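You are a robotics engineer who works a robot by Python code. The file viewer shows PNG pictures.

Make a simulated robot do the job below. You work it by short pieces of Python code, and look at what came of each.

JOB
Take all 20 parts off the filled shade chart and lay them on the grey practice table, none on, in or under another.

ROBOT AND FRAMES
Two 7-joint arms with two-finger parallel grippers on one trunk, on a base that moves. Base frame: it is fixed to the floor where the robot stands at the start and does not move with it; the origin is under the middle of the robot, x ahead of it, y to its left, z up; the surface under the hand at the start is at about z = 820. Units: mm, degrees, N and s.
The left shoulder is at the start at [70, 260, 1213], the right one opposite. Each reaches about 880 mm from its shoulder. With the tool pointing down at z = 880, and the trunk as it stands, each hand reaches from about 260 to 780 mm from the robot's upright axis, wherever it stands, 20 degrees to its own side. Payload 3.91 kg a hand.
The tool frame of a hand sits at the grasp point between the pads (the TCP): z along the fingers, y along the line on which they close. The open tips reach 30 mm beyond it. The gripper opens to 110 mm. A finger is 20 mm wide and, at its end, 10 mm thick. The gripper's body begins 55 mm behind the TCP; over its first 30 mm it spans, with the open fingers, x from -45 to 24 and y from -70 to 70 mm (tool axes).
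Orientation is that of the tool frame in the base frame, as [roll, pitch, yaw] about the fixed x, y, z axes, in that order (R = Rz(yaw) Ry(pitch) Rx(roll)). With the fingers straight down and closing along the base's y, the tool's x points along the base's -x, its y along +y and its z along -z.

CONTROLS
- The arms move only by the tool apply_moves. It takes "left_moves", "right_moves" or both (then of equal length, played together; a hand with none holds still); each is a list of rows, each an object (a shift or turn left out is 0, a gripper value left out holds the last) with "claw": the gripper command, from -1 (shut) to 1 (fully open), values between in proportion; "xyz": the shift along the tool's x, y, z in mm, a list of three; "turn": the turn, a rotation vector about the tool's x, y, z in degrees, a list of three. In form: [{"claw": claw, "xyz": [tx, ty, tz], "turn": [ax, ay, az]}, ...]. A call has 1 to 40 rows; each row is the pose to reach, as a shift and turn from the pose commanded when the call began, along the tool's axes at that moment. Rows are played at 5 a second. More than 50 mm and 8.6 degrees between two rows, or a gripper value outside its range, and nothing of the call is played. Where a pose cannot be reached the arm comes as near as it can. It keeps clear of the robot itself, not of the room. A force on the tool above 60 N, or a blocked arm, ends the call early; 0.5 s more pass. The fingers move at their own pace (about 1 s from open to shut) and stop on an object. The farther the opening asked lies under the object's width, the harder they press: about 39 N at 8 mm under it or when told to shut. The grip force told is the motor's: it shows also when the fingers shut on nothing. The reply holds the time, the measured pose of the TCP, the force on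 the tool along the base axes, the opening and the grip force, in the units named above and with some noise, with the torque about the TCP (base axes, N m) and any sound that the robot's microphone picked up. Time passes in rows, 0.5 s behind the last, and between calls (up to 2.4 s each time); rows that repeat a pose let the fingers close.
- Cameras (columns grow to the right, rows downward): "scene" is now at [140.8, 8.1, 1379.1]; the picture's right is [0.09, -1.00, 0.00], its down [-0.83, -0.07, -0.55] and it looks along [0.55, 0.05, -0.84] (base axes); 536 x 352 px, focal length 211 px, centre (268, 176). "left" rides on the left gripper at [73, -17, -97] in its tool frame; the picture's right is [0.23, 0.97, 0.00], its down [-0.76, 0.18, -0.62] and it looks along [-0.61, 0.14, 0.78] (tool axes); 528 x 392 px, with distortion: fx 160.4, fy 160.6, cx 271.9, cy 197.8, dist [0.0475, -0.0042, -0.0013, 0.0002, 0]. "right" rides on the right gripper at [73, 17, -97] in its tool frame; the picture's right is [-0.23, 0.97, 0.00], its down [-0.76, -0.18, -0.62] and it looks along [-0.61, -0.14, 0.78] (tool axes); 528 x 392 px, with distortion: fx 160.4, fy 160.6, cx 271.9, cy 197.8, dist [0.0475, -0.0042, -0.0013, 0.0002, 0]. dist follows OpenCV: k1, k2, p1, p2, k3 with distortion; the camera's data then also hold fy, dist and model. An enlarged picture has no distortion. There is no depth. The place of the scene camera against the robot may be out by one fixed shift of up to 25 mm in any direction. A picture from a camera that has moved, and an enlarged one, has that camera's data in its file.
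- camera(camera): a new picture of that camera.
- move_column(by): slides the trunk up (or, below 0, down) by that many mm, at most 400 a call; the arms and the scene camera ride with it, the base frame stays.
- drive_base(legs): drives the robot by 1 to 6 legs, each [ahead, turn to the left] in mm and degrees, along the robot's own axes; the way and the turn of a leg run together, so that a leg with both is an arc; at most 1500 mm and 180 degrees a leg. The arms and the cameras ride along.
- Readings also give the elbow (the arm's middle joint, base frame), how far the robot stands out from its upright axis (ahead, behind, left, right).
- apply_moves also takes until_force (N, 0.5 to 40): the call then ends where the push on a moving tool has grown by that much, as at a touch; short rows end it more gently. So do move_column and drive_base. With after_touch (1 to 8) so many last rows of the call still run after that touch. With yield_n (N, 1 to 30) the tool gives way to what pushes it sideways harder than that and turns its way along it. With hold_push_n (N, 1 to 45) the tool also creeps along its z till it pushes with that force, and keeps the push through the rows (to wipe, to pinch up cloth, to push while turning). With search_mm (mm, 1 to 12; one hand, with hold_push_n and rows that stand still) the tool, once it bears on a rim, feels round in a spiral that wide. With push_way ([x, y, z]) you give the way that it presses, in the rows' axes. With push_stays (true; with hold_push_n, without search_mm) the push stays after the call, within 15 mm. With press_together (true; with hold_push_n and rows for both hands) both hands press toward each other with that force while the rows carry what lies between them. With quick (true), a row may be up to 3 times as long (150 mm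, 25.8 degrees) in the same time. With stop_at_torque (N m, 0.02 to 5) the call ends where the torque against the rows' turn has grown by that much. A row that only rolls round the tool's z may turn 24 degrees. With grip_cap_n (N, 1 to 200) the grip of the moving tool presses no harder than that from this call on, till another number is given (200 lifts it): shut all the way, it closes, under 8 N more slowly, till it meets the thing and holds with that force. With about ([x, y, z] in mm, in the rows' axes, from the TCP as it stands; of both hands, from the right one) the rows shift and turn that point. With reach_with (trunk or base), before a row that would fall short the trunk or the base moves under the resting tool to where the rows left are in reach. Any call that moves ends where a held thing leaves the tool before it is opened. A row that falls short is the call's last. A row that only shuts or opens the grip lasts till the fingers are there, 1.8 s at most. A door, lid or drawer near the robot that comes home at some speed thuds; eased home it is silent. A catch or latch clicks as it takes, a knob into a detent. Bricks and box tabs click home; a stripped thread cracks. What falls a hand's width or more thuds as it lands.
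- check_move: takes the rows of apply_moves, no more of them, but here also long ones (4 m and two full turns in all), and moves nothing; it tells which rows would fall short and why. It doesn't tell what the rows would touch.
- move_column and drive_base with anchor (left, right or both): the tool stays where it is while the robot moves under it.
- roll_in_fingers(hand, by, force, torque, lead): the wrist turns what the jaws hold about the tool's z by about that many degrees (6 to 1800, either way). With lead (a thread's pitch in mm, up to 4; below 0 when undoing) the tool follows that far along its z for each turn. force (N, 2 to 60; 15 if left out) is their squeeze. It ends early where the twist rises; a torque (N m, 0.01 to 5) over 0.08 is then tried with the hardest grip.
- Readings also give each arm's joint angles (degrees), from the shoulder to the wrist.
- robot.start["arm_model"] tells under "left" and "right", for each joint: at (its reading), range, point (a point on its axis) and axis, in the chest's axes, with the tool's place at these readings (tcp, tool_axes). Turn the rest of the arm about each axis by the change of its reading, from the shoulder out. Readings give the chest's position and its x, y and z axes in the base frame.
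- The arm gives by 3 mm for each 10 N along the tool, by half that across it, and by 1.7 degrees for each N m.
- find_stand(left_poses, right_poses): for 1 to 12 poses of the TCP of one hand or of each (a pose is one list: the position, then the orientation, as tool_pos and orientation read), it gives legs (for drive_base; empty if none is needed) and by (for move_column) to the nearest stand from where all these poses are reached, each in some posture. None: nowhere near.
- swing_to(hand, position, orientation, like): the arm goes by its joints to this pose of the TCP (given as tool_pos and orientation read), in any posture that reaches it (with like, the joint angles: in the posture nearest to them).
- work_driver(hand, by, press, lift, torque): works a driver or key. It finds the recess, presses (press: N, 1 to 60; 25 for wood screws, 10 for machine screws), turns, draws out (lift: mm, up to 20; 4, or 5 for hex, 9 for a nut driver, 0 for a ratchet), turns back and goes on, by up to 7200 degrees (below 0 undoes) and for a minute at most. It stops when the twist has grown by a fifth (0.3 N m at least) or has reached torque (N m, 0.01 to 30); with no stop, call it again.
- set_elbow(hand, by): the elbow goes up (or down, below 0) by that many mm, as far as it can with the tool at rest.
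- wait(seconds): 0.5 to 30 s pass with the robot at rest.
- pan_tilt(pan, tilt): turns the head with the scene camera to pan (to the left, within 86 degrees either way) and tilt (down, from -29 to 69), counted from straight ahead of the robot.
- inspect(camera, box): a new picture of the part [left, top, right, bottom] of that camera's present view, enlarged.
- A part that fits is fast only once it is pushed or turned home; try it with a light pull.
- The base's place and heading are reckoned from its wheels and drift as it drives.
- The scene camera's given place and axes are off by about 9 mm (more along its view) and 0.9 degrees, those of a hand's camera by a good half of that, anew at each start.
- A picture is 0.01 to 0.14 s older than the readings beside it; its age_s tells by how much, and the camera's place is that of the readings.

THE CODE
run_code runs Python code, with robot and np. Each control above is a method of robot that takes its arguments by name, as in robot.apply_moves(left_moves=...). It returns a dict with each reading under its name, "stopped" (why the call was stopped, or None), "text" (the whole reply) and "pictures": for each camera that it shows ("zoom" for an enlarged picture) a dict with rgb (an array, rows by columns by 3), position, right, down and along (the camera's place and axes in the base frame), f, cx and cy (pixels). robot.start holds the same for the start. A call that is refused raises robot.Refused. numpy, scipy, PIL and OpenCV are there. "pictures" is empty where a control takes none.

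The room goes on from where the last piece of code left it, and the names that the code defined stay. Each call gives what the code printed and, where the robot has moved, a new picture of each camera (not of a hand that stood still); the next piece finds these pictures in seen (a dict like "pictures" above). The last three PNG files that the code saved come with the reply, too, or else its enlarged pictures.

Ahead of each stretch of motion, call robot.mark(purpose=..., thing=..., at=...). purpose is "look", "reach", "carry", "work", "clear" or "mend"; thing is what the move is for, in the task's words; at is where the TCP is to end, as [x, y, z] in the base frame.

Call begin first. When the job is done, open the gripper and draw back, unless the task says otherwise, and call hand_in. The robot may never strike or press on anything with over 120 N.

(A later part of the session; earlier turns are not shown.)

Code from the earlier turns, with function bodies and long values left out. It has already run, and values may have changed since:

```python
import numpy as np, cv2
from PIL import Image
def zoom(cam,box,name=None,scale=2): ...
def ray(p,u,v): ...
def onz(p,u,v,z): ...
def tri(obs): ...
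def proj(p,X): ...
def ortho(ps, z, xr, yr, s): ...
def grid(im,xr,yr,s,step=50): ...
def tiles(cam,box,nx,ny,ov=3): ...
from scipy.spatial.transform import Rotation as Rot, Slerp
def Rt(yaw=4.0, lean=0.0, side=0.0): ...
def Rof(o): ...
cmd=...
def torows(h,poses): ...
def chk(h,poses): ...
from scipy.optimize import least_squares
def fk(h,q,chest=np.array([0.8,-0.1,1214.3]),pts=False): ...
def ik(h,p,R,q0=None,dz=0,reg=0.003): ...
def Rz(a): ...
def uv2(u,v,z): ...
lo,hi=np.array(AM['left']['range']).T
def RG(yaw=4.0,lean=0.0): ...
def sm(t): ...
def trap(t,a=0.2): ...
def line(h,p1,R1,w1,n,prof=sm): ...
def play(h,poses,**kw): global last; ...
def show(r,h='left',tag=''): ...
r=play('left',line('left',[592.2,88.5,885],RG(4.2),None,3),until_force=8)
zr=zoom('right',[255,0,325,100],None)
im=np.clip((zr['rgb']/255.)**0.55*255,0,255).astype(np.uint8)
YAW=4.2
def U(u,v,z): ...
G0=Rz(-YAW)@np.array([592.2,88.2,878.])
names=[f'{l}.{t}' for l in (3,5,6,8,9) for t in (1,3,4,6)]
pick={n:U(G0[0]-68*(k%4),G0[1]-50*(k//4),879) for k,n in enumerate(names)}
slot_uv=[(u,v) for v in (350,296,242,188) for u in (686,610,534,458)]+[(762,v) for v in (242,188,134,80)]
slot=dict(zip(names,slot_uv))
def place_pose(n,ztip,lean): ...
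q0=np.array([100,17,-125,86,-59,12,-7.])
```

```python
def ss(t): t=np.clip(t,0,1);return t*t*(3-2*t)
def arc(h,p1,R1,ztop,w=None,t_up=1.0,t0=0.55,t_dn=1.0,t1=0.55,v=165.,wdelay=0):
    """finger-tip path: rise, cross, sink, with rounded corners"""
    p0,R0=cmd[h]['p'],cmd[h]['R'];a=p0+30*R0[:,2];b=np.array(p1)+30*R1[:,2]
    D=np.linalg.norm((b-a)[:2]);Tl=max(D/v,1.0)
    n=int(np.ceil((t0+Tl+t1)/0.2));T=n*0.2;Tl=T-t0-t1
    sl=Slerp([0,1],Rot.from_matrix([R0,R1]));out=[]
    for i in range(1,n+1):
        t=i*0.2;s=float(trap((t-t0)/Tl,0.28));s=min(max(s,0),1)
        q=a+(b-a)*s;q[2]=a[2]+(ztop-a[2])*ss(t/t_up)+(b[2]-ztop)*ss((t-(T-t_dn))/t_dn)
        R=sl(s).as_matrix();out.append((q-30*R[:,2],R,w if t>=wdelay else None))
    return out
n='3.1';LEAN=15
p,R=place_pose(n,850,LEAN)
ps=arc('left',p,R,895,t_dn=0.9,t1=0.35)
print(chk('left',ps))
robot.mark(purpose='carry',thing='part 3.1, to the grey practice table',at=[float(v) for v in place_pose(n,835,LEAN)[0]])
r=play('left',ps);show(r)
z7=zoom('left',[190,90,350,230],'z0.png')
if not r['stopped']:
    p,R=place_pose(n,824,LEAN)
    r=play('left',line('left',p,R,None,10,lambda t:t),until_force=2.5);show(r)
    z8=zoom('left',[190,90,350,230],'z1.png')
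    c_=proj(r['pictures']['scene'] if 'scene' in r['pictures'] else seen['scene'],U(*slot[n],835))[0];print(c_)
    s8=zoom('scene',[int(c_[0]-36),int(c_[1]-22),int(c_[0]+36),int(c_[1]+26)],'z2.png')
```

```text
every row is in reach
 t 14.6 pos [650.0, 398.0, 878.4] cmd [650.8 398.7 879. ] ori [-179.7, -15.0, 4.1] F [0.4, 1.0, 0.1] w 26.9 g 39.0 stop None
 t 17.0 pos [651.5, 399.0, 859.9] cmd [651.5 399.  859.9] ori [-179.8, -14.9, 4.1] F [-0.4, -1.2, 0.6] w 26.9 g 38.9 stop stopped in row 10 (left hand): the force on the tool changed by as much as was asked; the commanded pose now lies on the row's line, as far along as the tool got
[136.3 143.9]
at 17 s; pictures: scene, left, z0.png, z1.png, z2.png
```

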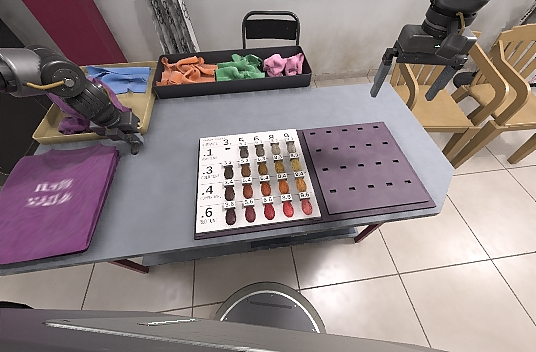

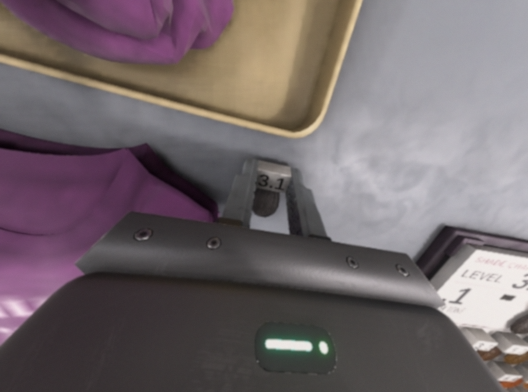

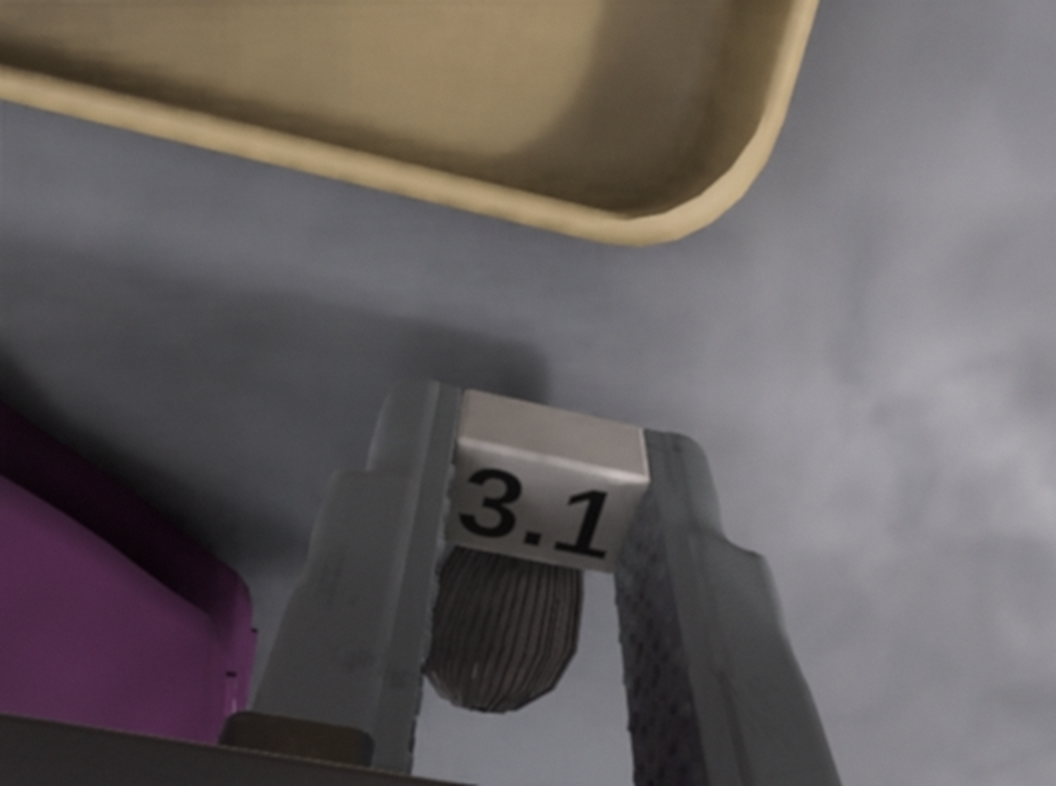

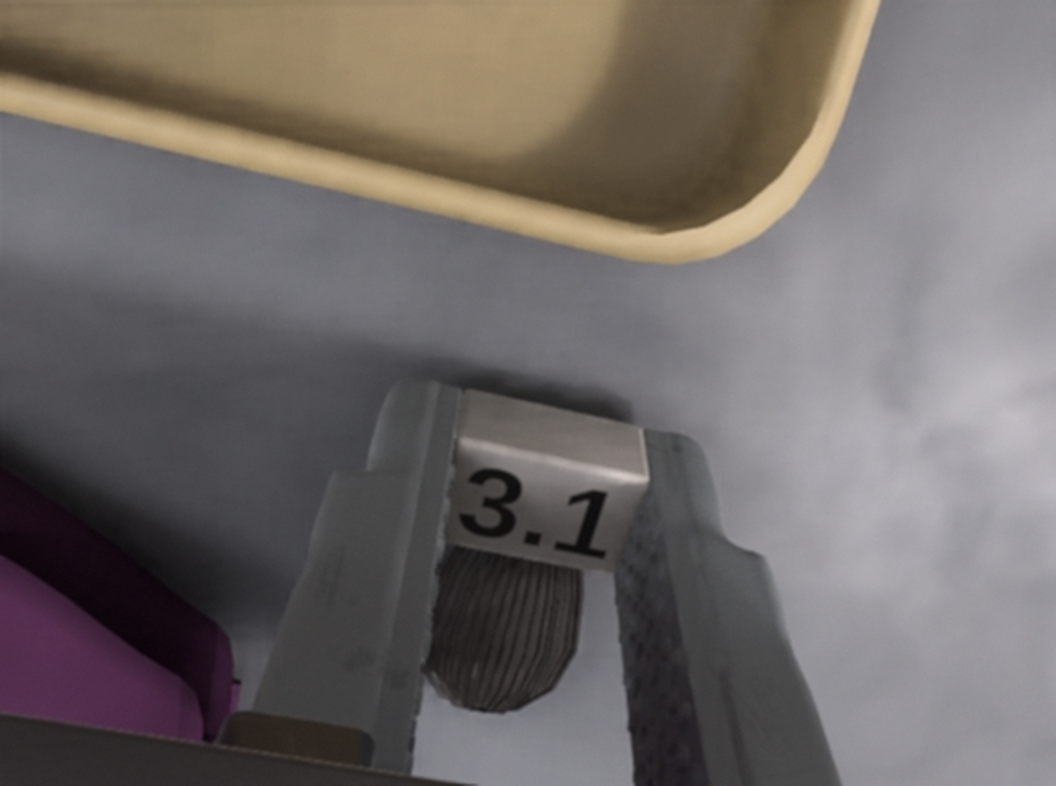

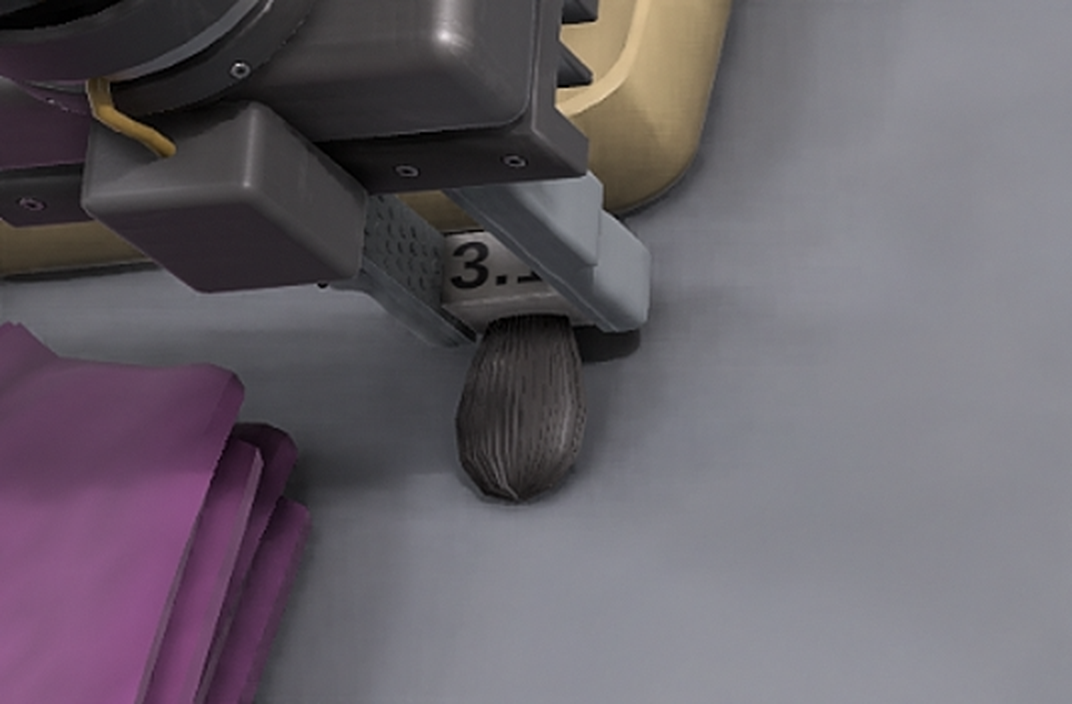

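```python
robot.mark(purpose='clear',thing='part 3.1 on the grey practice table',at=[float(v) for v in cmd['left']['p']])
r=play('left',[(cmd['left']['p'],cmd['left']['R'],42)]);show(r);print([l for l in r['text'].split('\n') if 'sound' in l or 'heard' in l])
z9=zoom('left',[190,90,350,230],'z0.png')
s9=zoom('scene',[int(c_[0]-36),int(c_[1]-22),int(c_[0]+36),int(c_[1]+26)],'z1.png')
```

```text
t 17.8 pos [651.0, 398.5, 858.8] cmd [651.5 399.  859.9] ori [-179.8, -15.0, 4.1] F [0.4, -0.2, -0.3] w 41.7 g 0.1 stop None
[]
at 18 s; pictures: scene, left, z0.png, z1.png
```

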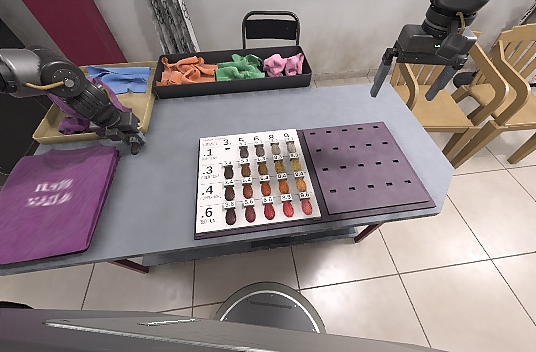

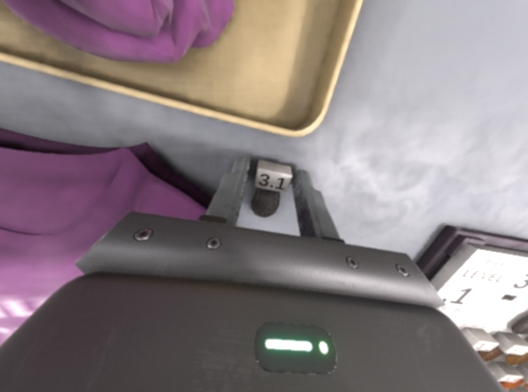

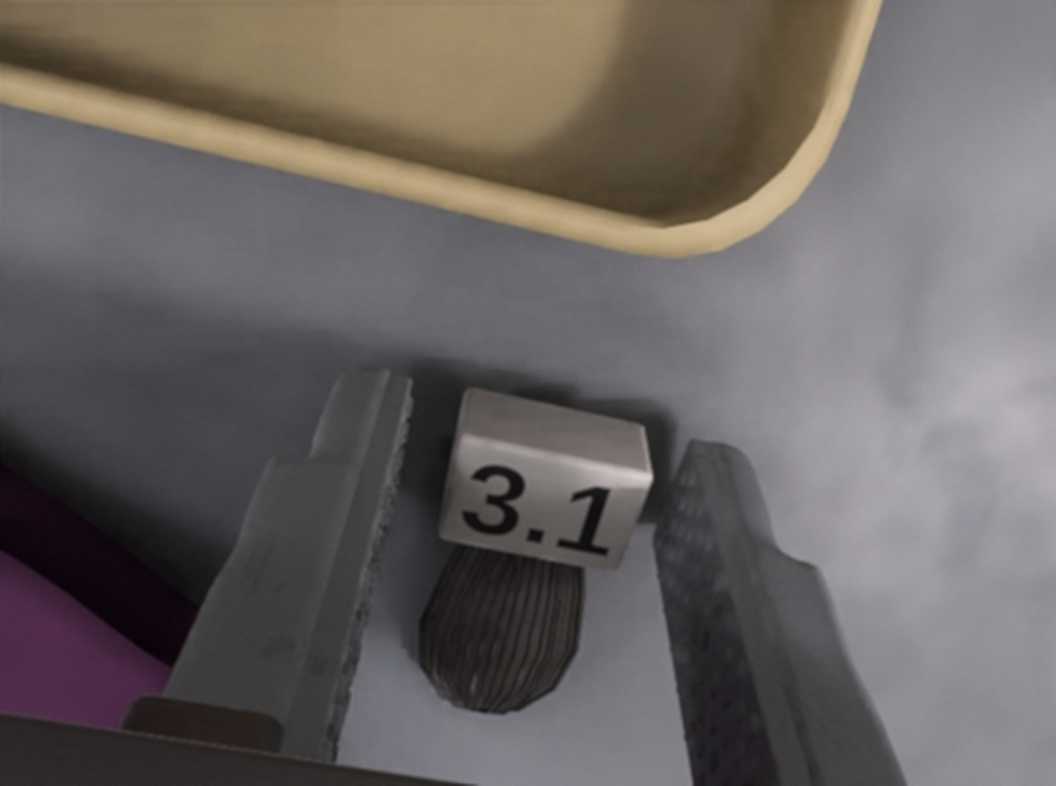

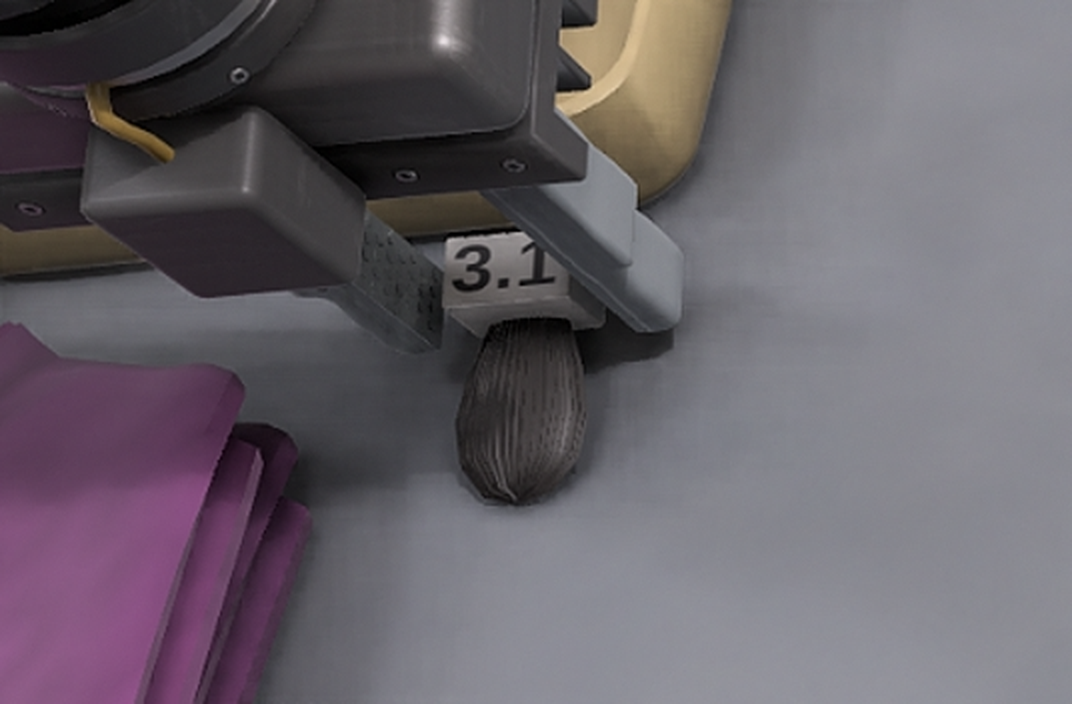

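```python
def fl(p): return [float(v) for v in p]
def extra(r):
    known=('time','left','right','trunk','robot x','stands','chest','head')
    return [l for l in r['text'].split('\n') if l and not l.startswith(known)]
def ok(r,tag,fmax=4):
    show(r,tag=tag);ex=extra(r)
    if ex: print(ex)
    err=np.linalg.norm(np.array(r['left_tool_pos'])-cmd['left']['p'])
    assert not r['stopped'] and err<3.0 and np.linalg.norm(r['left_force'])<fmax,('check',tag,err)
shots=[]
def shot(): shots.append(zoom('left',[210,120,334,230])['rgb'][:, 64:464])
def do(n,ztip=831.7):
    ps=arc('left',pick[n],RG(YAW),886,w=42,t_up=1.0,t0=0.5,t_dn=1.1,t1=0.8)
    t=chk('left',ps);assert t.startswith('every row'),t
    robot.mark(purpose='reach',thing=f'part {n} on the shade chart',at=fl(pick[n]))
    r=play('left',ps);shot();ok(r,n+' at')
    r=play('left',[(cmd['left']['p'],cmd['left']['R'],16)]);ok(r,n+' grip',8)
    assert 25<r['left_width']<29
    p,R=place_pose(n,ztip,LEAN)
    ps=arc('left',p,R,888,t_up=1.1,t0=0.65,t_dn=1.3,t1=0.8)
    t=chk('left',ps);assert t.startswith('every row'),t
    robot.mark(purpose='carry',thing=f'part {n}, to the grey practice table',at=fl(p))
    r=play('left',ps);ok(r,n+' down',10)
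    assert 25<r['left_width']<29
    robot.mark(purpose='clear',thing=f'part {n} on the grey practice table',at=fl(p))
    r=play('left',[(p,R,42)]);shot();ok(r,n+' open')
def sheet():
    global shots
    s=shots+[np.zeros_like(shots[0])]*(len(shots)%2)
    Image.fromarray(np.vstack([np.hstack(s[0::2]),np.hstack(s[1::2])])).save('z0.png');shots=[]
    zoom('scene',[70,95,340,255],'z1.png')
try: do('3.3')
finally: sheet()
```

```text
3.3 at t 21.5 pos [524.0, 81.4, 878.9] cmd [524.4  83.2 879. ] ori [179.8, 0.0, 4.4] F [-0.1, 0.0, -0.2] w 41.7 g 0.0 stop None
3.3 grip t 22.3 pos [524.2, 81.3, 878.8] cmd [524.4  83.2 879. ] ori [179.8, 0.0, 4.4] F [0.4, -0.7, 0.3] w 26.8 g 38.9 stop None
3.3 down t 26.0 pos [572.1, 393.6, 860.5] cmd [575.  393.2 860.7] ori [179.8, -15.2, 4.7] F [-0.4, 0.0, 1.6] w 26.8 g 38.8 stop None
3.3 open t 26.6 pos [573.1, 393.3, 860.1] cmd [575.  393.2 860.7] ori [179.9, -15.2, 4.7] F [0.2, 0.3, -1.0] w 41.6 g 0.1 stop None
at 27 s; pictures: scene, left, z0.png, z1.png
```

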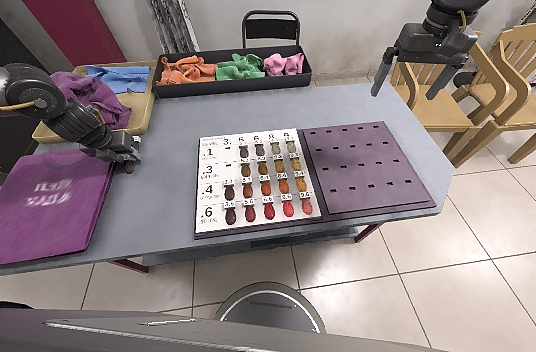

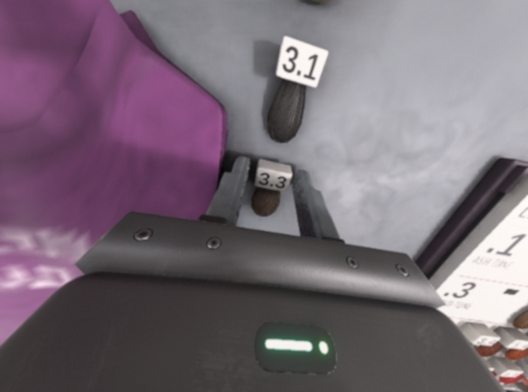

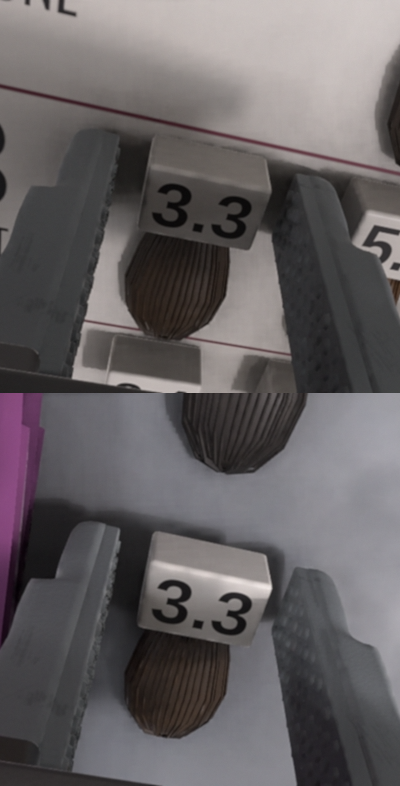

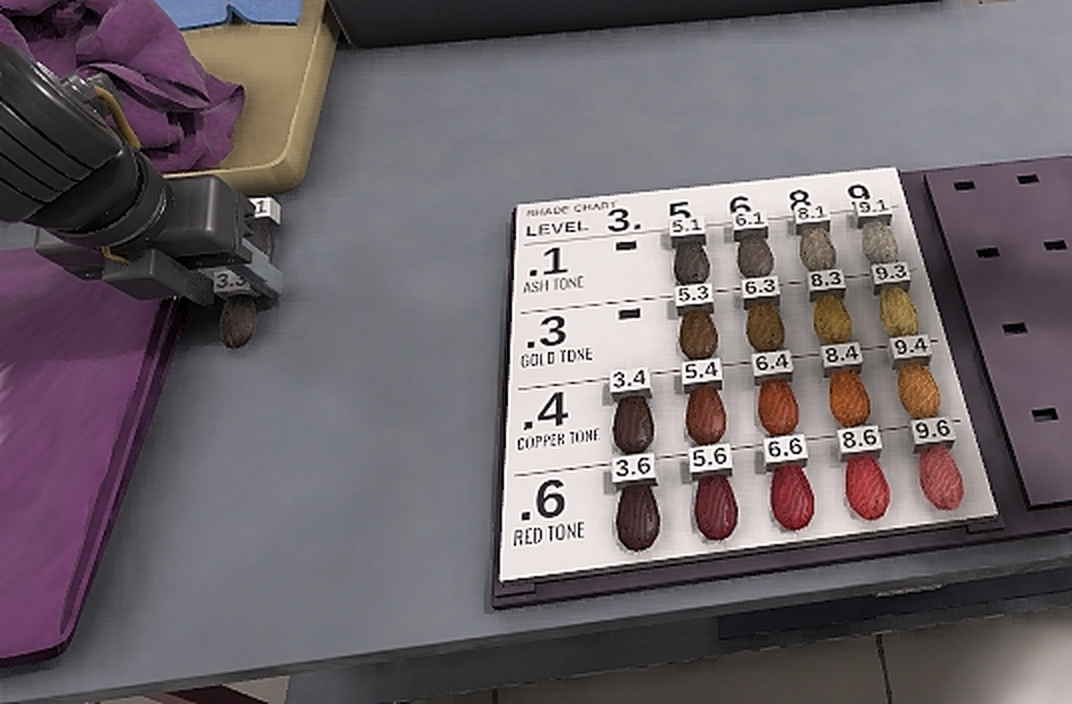

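```python
LOG=[[pick['3.3'].copy(),RG(YAW),np.array([524.1,81.35,878.85]),Rof([179.8,0,4.4])],
     [*place_pose('3.3',831.7,LEAN),np.array([572.9,393.4,860.2]),Rof([179.85,-15.2,4.7])]]
def resync():
    c0=cmd['left']['p'].copy()
    def ap(x,p,R):
        Q=Rot.from_rotvec(x[3:],degrees=True).as_matrix();return Q@(p-c0)+c0+x[:3],Q@R
    def f(x):
        o=[]
        for p,R,pm,Rm in LOG:
            a,b=ap(x,p,R);o+=list((a-pm)/0.6)+list(Rot.from_matrix(b@Rm.T).as_rotvec(degrees=True)/0.15)
        return o
    x=least_squares(f,np.zeros(6)).x
    for L in LOG: L[0],L[1]=ap(x,L[0],L[1])
    cmd['left']['p'],cmd['left']['R']=ap(x,cmd['left']['p'],cmd['left']['R'])
    print('resync',np.round(x,2).tolist())
def logit(r): LOG.append([cmd['left']['p'].copy(),cmd['left']['R'].copy(),np.array(r['left_tool_pos']),Rof(r['left_orientation'])])
def do(n,ztip=831.6):
    resync()
    ps=arc('left',pick[n],RG(YAW),886,w=42,t_up=1.0,t0=0.5,t_dn=1.1,t1=0.8)
    t=chk('left',ps);assert t.startswith('every row'),t
    robot.mark(purpose='reach',thing=f'part {n} on the shade chart',at=fl(pick[n]))
    r=play('left',ps);shot();ok(r,n+' at');logit(r)
    r=play('left',[(cmd['left']['p'],cmd['left']['R'],16)]);ok(r,n+' grip',8)
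    assert 25<r['left_width']<29
    p,R=place_pose(n,ztip,LEAN)
    ps=arc('left',p,R,888,t_up=1.1,t0=0.65,t_dn=1.3,t1=0.8)
    t=chk('left',ps);assert t.startswith('every row'),t
    robot.mark(purpose='carry',thing=f'part {n}, to the grey practice table',at=fl(p))
    r=play('left',ps);ok(r,n+' down',10)
    assert 25<r['left_width']<29
    robot.mark(purpose='clear',thing=f'part {n} on the grey practice table',at=fl(p))
    r=play('left',[(p,R,42)]);shot();ok(r,n+' open');logit(r)
for n in names: pick[n]=pick[n]+U(0,-0.5,0)
try:
    do('3.4');do('3.6')
finally: sheet()
```

```text
resync [-2.11, -0.69, -0.62, -0.13, -0.12, 0.35]
3.4 at t 30.5 pos [456.7, 77.6, 878.9] cmd [456.6  77.7 879. ] ori [-179.9, -0.2, 4.0] F [-0.5, 0.3, 0.2] w 41.6 g 0.0 stop None
3.4 grip t 31.3 pos [456.9, 77.2, 878.6] cmd [456.6  77.7 879. ] ori [-179.9, -0.2, 4.0] F [0.5, -1.1, -0.7] w 26.7 g 39.3 stop None
3.4 down t 35.1 pos [500.7, 386.4, 860.7] cmd [499.2 387.6 860.6] ori [-180.0, -14.9, 4.0] F [0.0, -0.1, -0.1] w 26.7 g 39.1 stop None
3.4 open t 35.7 pos [500.8, 386.5, 860.5] cmd [499.2 387.6 860.6] ori [-180.0, -14.9, 4.0] F [0.9, 0.0, 0.2] w 41.6 g 0.0 stop None
resync [0.71, -0.28, -0.01, 0.02, -0.02, -0.1]
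3.6 at t 39.6 pos [388.7, 72.5, 878.1] cmd [388.8  72.8 879. ] ori [-179.8, 0.2, 4.0] F [-0.1, 1.3, -0.4] w 41.6 g 0.2 stop None
3.6 grip t 40.4 pos [389.2, 73.4, 878.7] cmd [388.8  72.8 879. ] ori [180.0, 0.1, 4.1] F [0.6, -3.7, 0.4] w 26.9 g 38.3 stop None
3.6 down t 44.3 pos [425.3, 383.4, 861.4] cmd [423.4 382.  860.6] ori [180.0, -15.2, 4.0] F [0.0, 0.6, 0.0] w 26.9 g 39.3 stop None
3.6 open t 45.1 pos [423.0, 383.1, 859.4] cmd [423.4 382.  860.6] ori [180.0, -15.2, 4.0] F [0.6, -0.9, 0.1] w 41.6 g 0.0 stop None
at 45 s; pictures: scene, left, z0.png, z1.png
```

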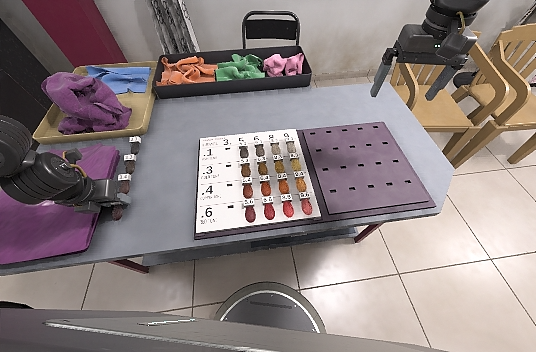

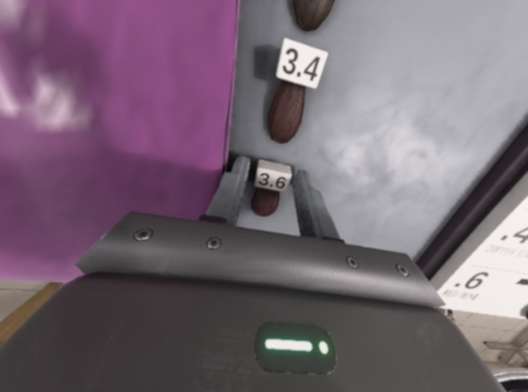

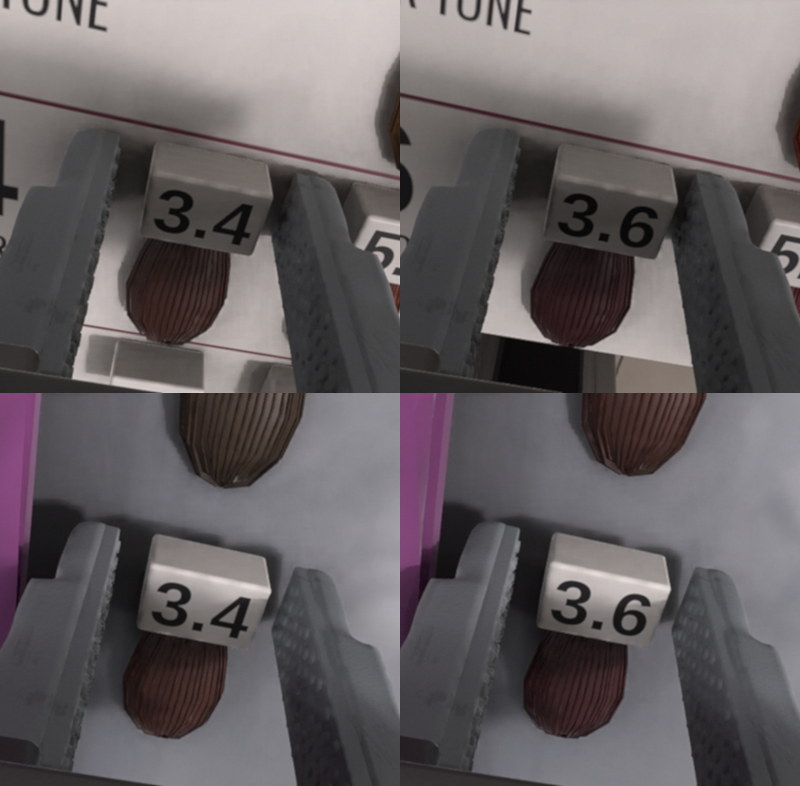

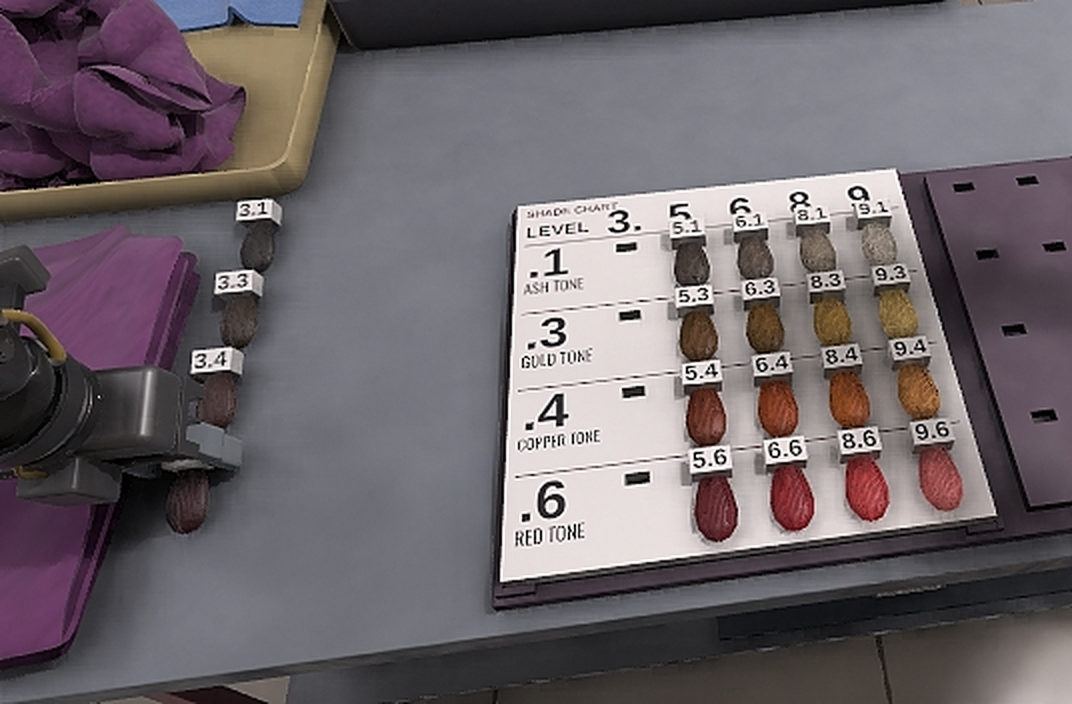

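```python
for k,n in enumerate(names): pick[n]=pick[n]+U(-0.4*(k%4),-0.4*(k%4),0)
try:
    for n in names[4:8]: do(n)
finally: sheet()
```

```text
resync [0.03, 0.18, -0.31, 0.02, -0.02, -0.04]
5.1 at t 49.4 pos [595.2, 37.6, 879.0] cmd [595.9  37.8 879. ] ori [179.9, 0.1, 4.2] F [0.0, -0.5, -1.1] w 41.6 g 0.0 stop None
5.1 grip t 50.2 pos [595.4, 37.7, 878.8] cmd [595.9  37.8 879. ] ori [180.0, 0.1, 4.3] F [0.0, -0.2, 0.8] w 26.8 g 38.8 stop None
5.1 down t 54.1 pos [656.5, 346.1, 861.1] cmd [654.7 344.9 860.6] ori [180.0, -15.1, 4.1] F [0.2, 0.8, -0.3] w 26.8 g 38.9 stop None
5.1 open t 54.9 pos [656.3, 345.8, 860.6] cmd [654.7 344.9 860.6] ori [180.0, -15.0, 4.1] F [-0.2, 0.1, 0.8] w 41.5 g 0.1 stop None
resync [0.16, 0.02, -0.03, -0.01, 0.01, -0.03]
5.3 at t 58.7 pos [526.4, 33.5, 878.2] cmd [527.7  32.4 879. ] ori [-179.8, -0.3, 4.1] F [-0.8, -0.3, -0.1] w 41.5 g 0.1 stop None
5.3 grip t 59.5 pos [526.8, 33.1, 878.1] cmd [527.7  32.4 879. ] ori [-179.8, 0.2, 4.2] F [-0.8, 0.1, -0.4] w 26.9 g 38.8 stop None
5.3 down t 63.3 pos [580.2, 338.0, 862.1] cmd [578.9 339.3 860.6] ori [179.8, -14.9, 4.1] F [0.5, 0.2, -0.5] w 26.9 g 38.6 stop None
5.3 open t 64.1 pos [580.3, 338.3, 861.7] cmd [578.9 339.3 860.6] ori [179.8, -14.9, 4.1] F [-0.1, 0.2, 0.2] w 41.7 g 0.0 stop None
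resync [0.11, -0.04, 0.1, 0.02, -0.02, -0.05]
5.4 at t 67.8 pos [459.3, 26.5, 879.8] cmd [459.5  27.  879. ] ori [180.0, -0.1, 4.2] F [0.2, -0.6, 0.1] w 41.7 g 0.0 stop None
5.4 grip t 68.5 pos [459.5, 26.4, 879.6] cmd [459.5  27.  879. ] ori [180.0, -0.1, 4.2] F [-0.3, 0.1, -0.1] w 26.5 g 39.2 stop None
5.4 down t 72.2 pos [502.3, 334.9, 861.6] cmd [503.1 333.7 860.6] ori [-180.0, -14.8, 4.3] F [0.1, -0.9, -0.5] w 26.5 g 39.4 stop None
5.4 open t 72.8 pos [502.6, 335.0, 861.3] cmd [503.1 333.7 860.6] ori [-180.0, -14.8, 4.3] F [0.1, -0.5, 0.0] w 41.8 g 0.0 stop None
resync [-0.08, 0.06, 0.12, -0.0, 0.01, 0.01]
5.6 at t 76.5 pos [390.9, 21.8, 879.5] cmd [391.3  21.6 879. ] ori [179.9, 0.1, 4.4] F [-0.1, -0.3, 0.1] w 41.8 g 0.1 stop None
5.6 grip t 77.5 pos [390.8, 21.9, 879.3] cmd [391.3  21.6 879. ] ori [179.9, 0.1, 4.4] F [0.6, 0.0, -0.5] w 26.9 g 39.4 stop None
5.6 down t 81.2 pos [426.5, 328.0, 860.8] cmd [427.3 328.2 860.6] ori [-179.7, -14.9, 3.8] F [0.7, -0.2, -0.8] w 26.9 g 38.7 stop None
5.6 open t 82.0 pos [426.7, 328.0, 860.7] cmd [427.3 328.2 860.6] ori [-179.8, -14.9, 3.8] F [0.0, -0.1, 0.4] w 41.7 g 0.1 stop None
at 82 s; pictures: scene, left, z0.png, z1.png
```

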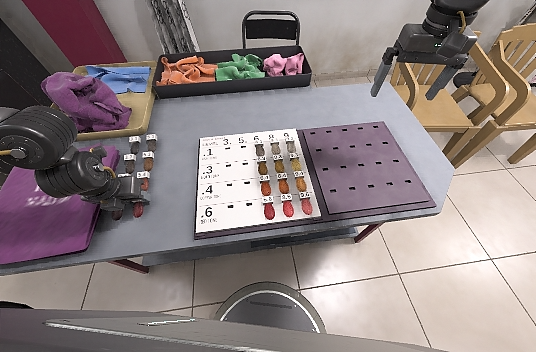

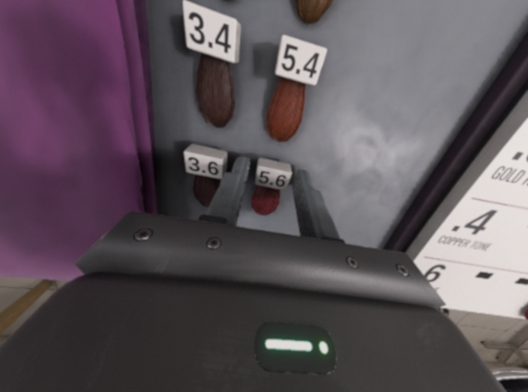

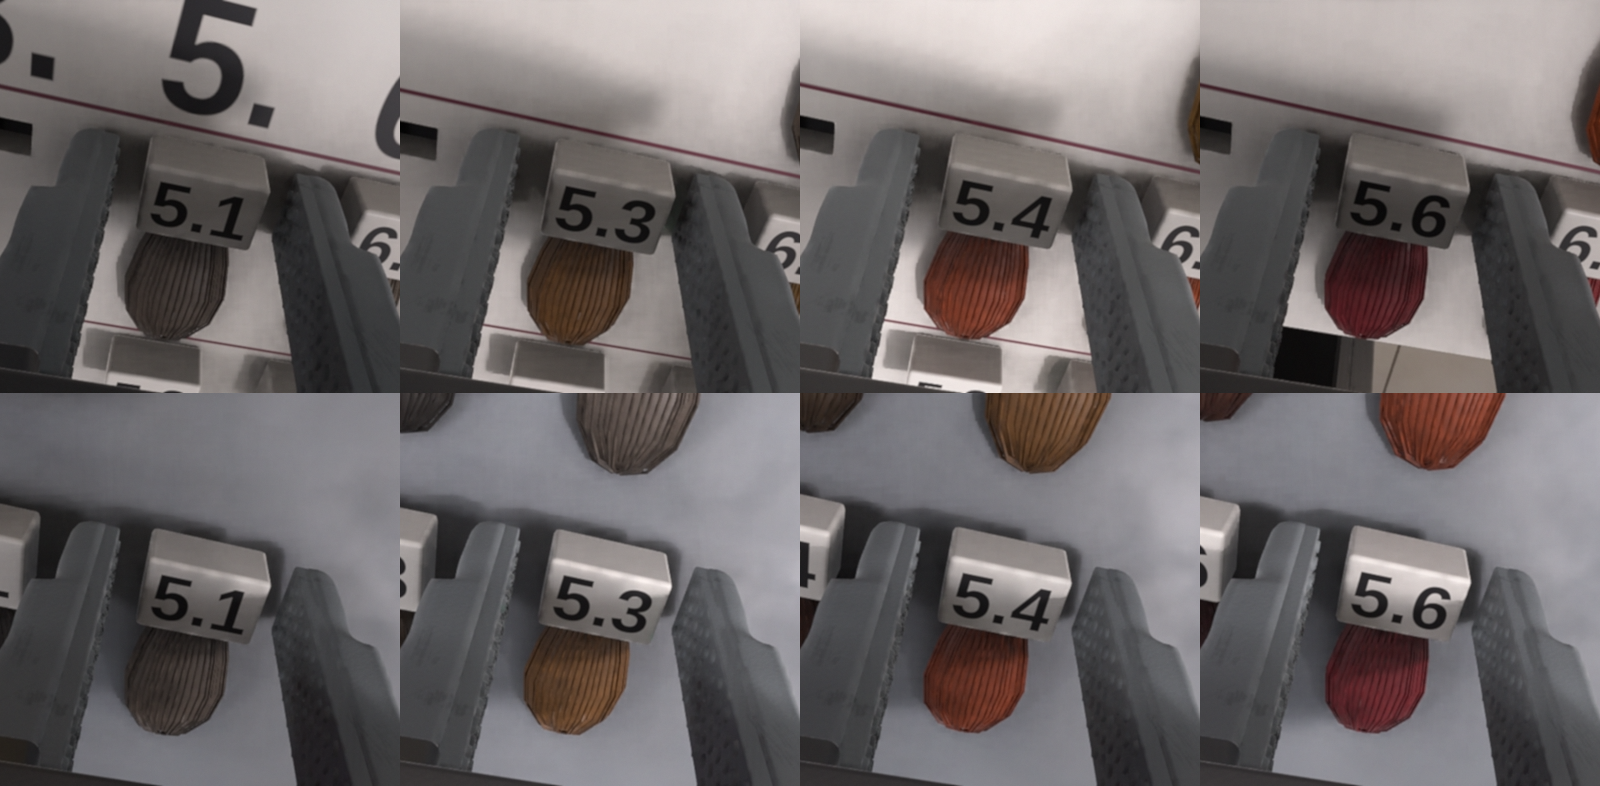

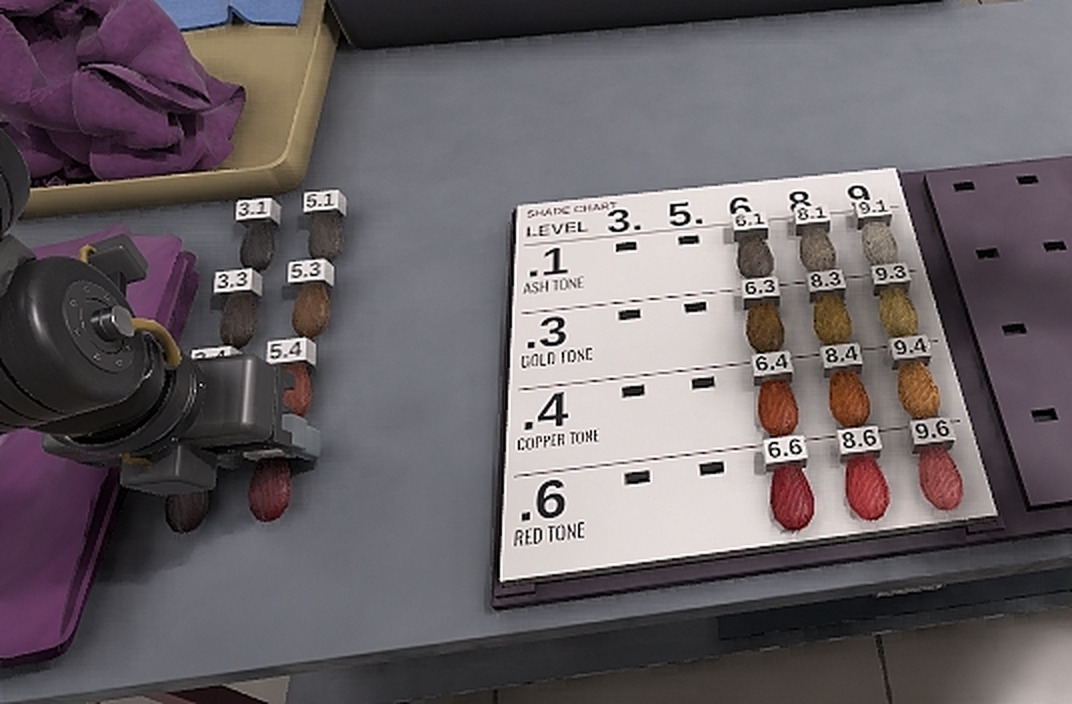

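```python
try:
    for n in names[8:12]: do(n,831.2)
finally: sheet()
xr,yr=(380,720),(140,460)
TT=tiles('left',[100,0,528,260],3,2)
Image.fromarray(grid(ortho(TT,826,xr,yr,2),xr,yr,2)).save('z2.png')
print([U(*slot[n],0) for n in names[12:]])
```

```text
resync [-0.06, 0.01, 0.07, 0.0, 0.02, -0.01]
6.1 at t 86.0 pos [599.0, -11.2, 880.6] cmd [599.6 -12.  879. ] ori [180.0, 0.0, 4.1] F [0.4, 0.4, -0.1] w 41.7 g 0.1 stop None
6.1 grip t 86.6 pos [599.0, -11.7, 880.6] cmd [599.6 -12.  879. ] ori [180.0, 0.0, 4.2] F [2.2, 0.5, 1.2] w 27.1 g 39.8 stop None
6.1 down t 90.3 pos [659.0, 291.0, 861.3] cmd [658.7 291.  860.2] ori [180.0, -15.1, 4.0] F [0.8, 1.1, 2.8] w 27.1 g 38.7 stop None
6.1 open t 91.2 pos [658.6, 291.0, 860.8] cmd [658.7 291.  860.2] ori [180.0, -15.1, 3.9] F [-0.5, 0.0, -1.0] w 41.8 g 0.1 stop None
resync [-0.01, 0.01, 0.16, -0.01, -0.02, -0.02]
6.3 at t 94.9 pos [532.7, -18.5, 880.0] cmd [531.4 -17.4 879. ] ori [180.0, 0.1, 4.2] F [0.9, -0.3, 0.0] w 41.8 g 0.0 stop None
6.3 grip t 95.7 pos [532.9, -18.5, 879.8] cmd [531.4 -17.4 879. ] ori [180.0, 0.1, 4.2] F [0.0, -0.3, -0.5] w 26.6 g 39.0 stop None
6.3 down t 99.4 pos [584.1, 285.3, 860.5] cmd [582.9 285.5 860.2] ori [-179.8, -15.0, 4.2] F [0.0, 0.0, 2.0] w 26.6 g 38.6 stop None
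6.3 open t 99.9 pos [582.1, 286.1, 860.6] cmd [582.9 285.5 860.2] ori [-179.8, -15.0, 4.1] F [0.0, -0.1, 0.0] w 41.7 g 0.0 stop None
resync [0.01, -0.01, 0.08, 0.0, 0.0, 0.01]
6.4 at t 103.6 pos [463.7, -23.5, 880.4] cmd [463.2 -22.8 879. ] ori [-179.8, 0.1, 4.2] F [-0.3, 0.5, 0.8] w 41.7 g 0.0 stop None
6.4 grip t 104.4 pos [463.2, -23.7, 878.8] cmd [463.2 -22.8 879. ] ori [-179.8, 0.1, 4.2] F [-0.2, 0.9, -0.4] w 26.8 g 38.9 stop None
6.4 down t 108.2 pos [506.9, 278.6, 861.3] cmd [507.1 279.9 860.2] ori [-179.9, -15.0, 3.9] F [0.4, 0.4, 2.2] w 26.8 g 39.4 stop None
6.4 open t 108.7 pos [507.1, 278.5, 861.1] cmd [507.1 279.9 860.2] ori [-179.9, -15.0, 3.9] F [-0.4, 0.4, -0.4] w 41.7 g 0.0 stop None
resync [0.03, -0.1, 0.12, 0.0, 0.01, -0.0]
6.6 at t 112.4 pos [394.4, -28.3, 879.0] cmd [395.  -28.3 879. ] ori [-179.8, 0.3, 3.9] F [-0.3, -0.9, -0.5] w 41.7 g 0.0 stop None
6.6 grip t 113.2 pos [394.3, -28.4, 878.8] cmd [395.  -28.3 879. ] ori [-179.8, 0.3, 3.9] F [0.0, -0.3, -0.9] w 26.6 g 39.2 stop None
6.6 down t 117.1 pos [431.8, 273.1, 860.7] cmd [431.3 274.3 860.2] ori [-179.8, -15.1, 4.0] F [0.5, -0.4, 0.4] w 26.6 g 38.7 stop None
6.6 open t 117.7 pos [431.9, 273.3, 860.5] cmd [431.3 274.3 860.2] ori [-179.8, -15.1, 4.0] F [0.0, -0.4, 0.1] w 41.7 g 0.1 stop None
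[array([670.4, 237.7,   0. ]), array([594.6, 232.2,   0. ]), array([518.8, 226.6,   0. ]), array([443., 221.,   0.]), array([742.2, 297.2,   0. ]), array([746.2, 243.3,   0. ]), array([750.1, 189.4,   0. ]), array([754.1, 135.6,   0. ])]
at 118 s; pictures: scene, left, z0.png, z1.png, z2.png
```

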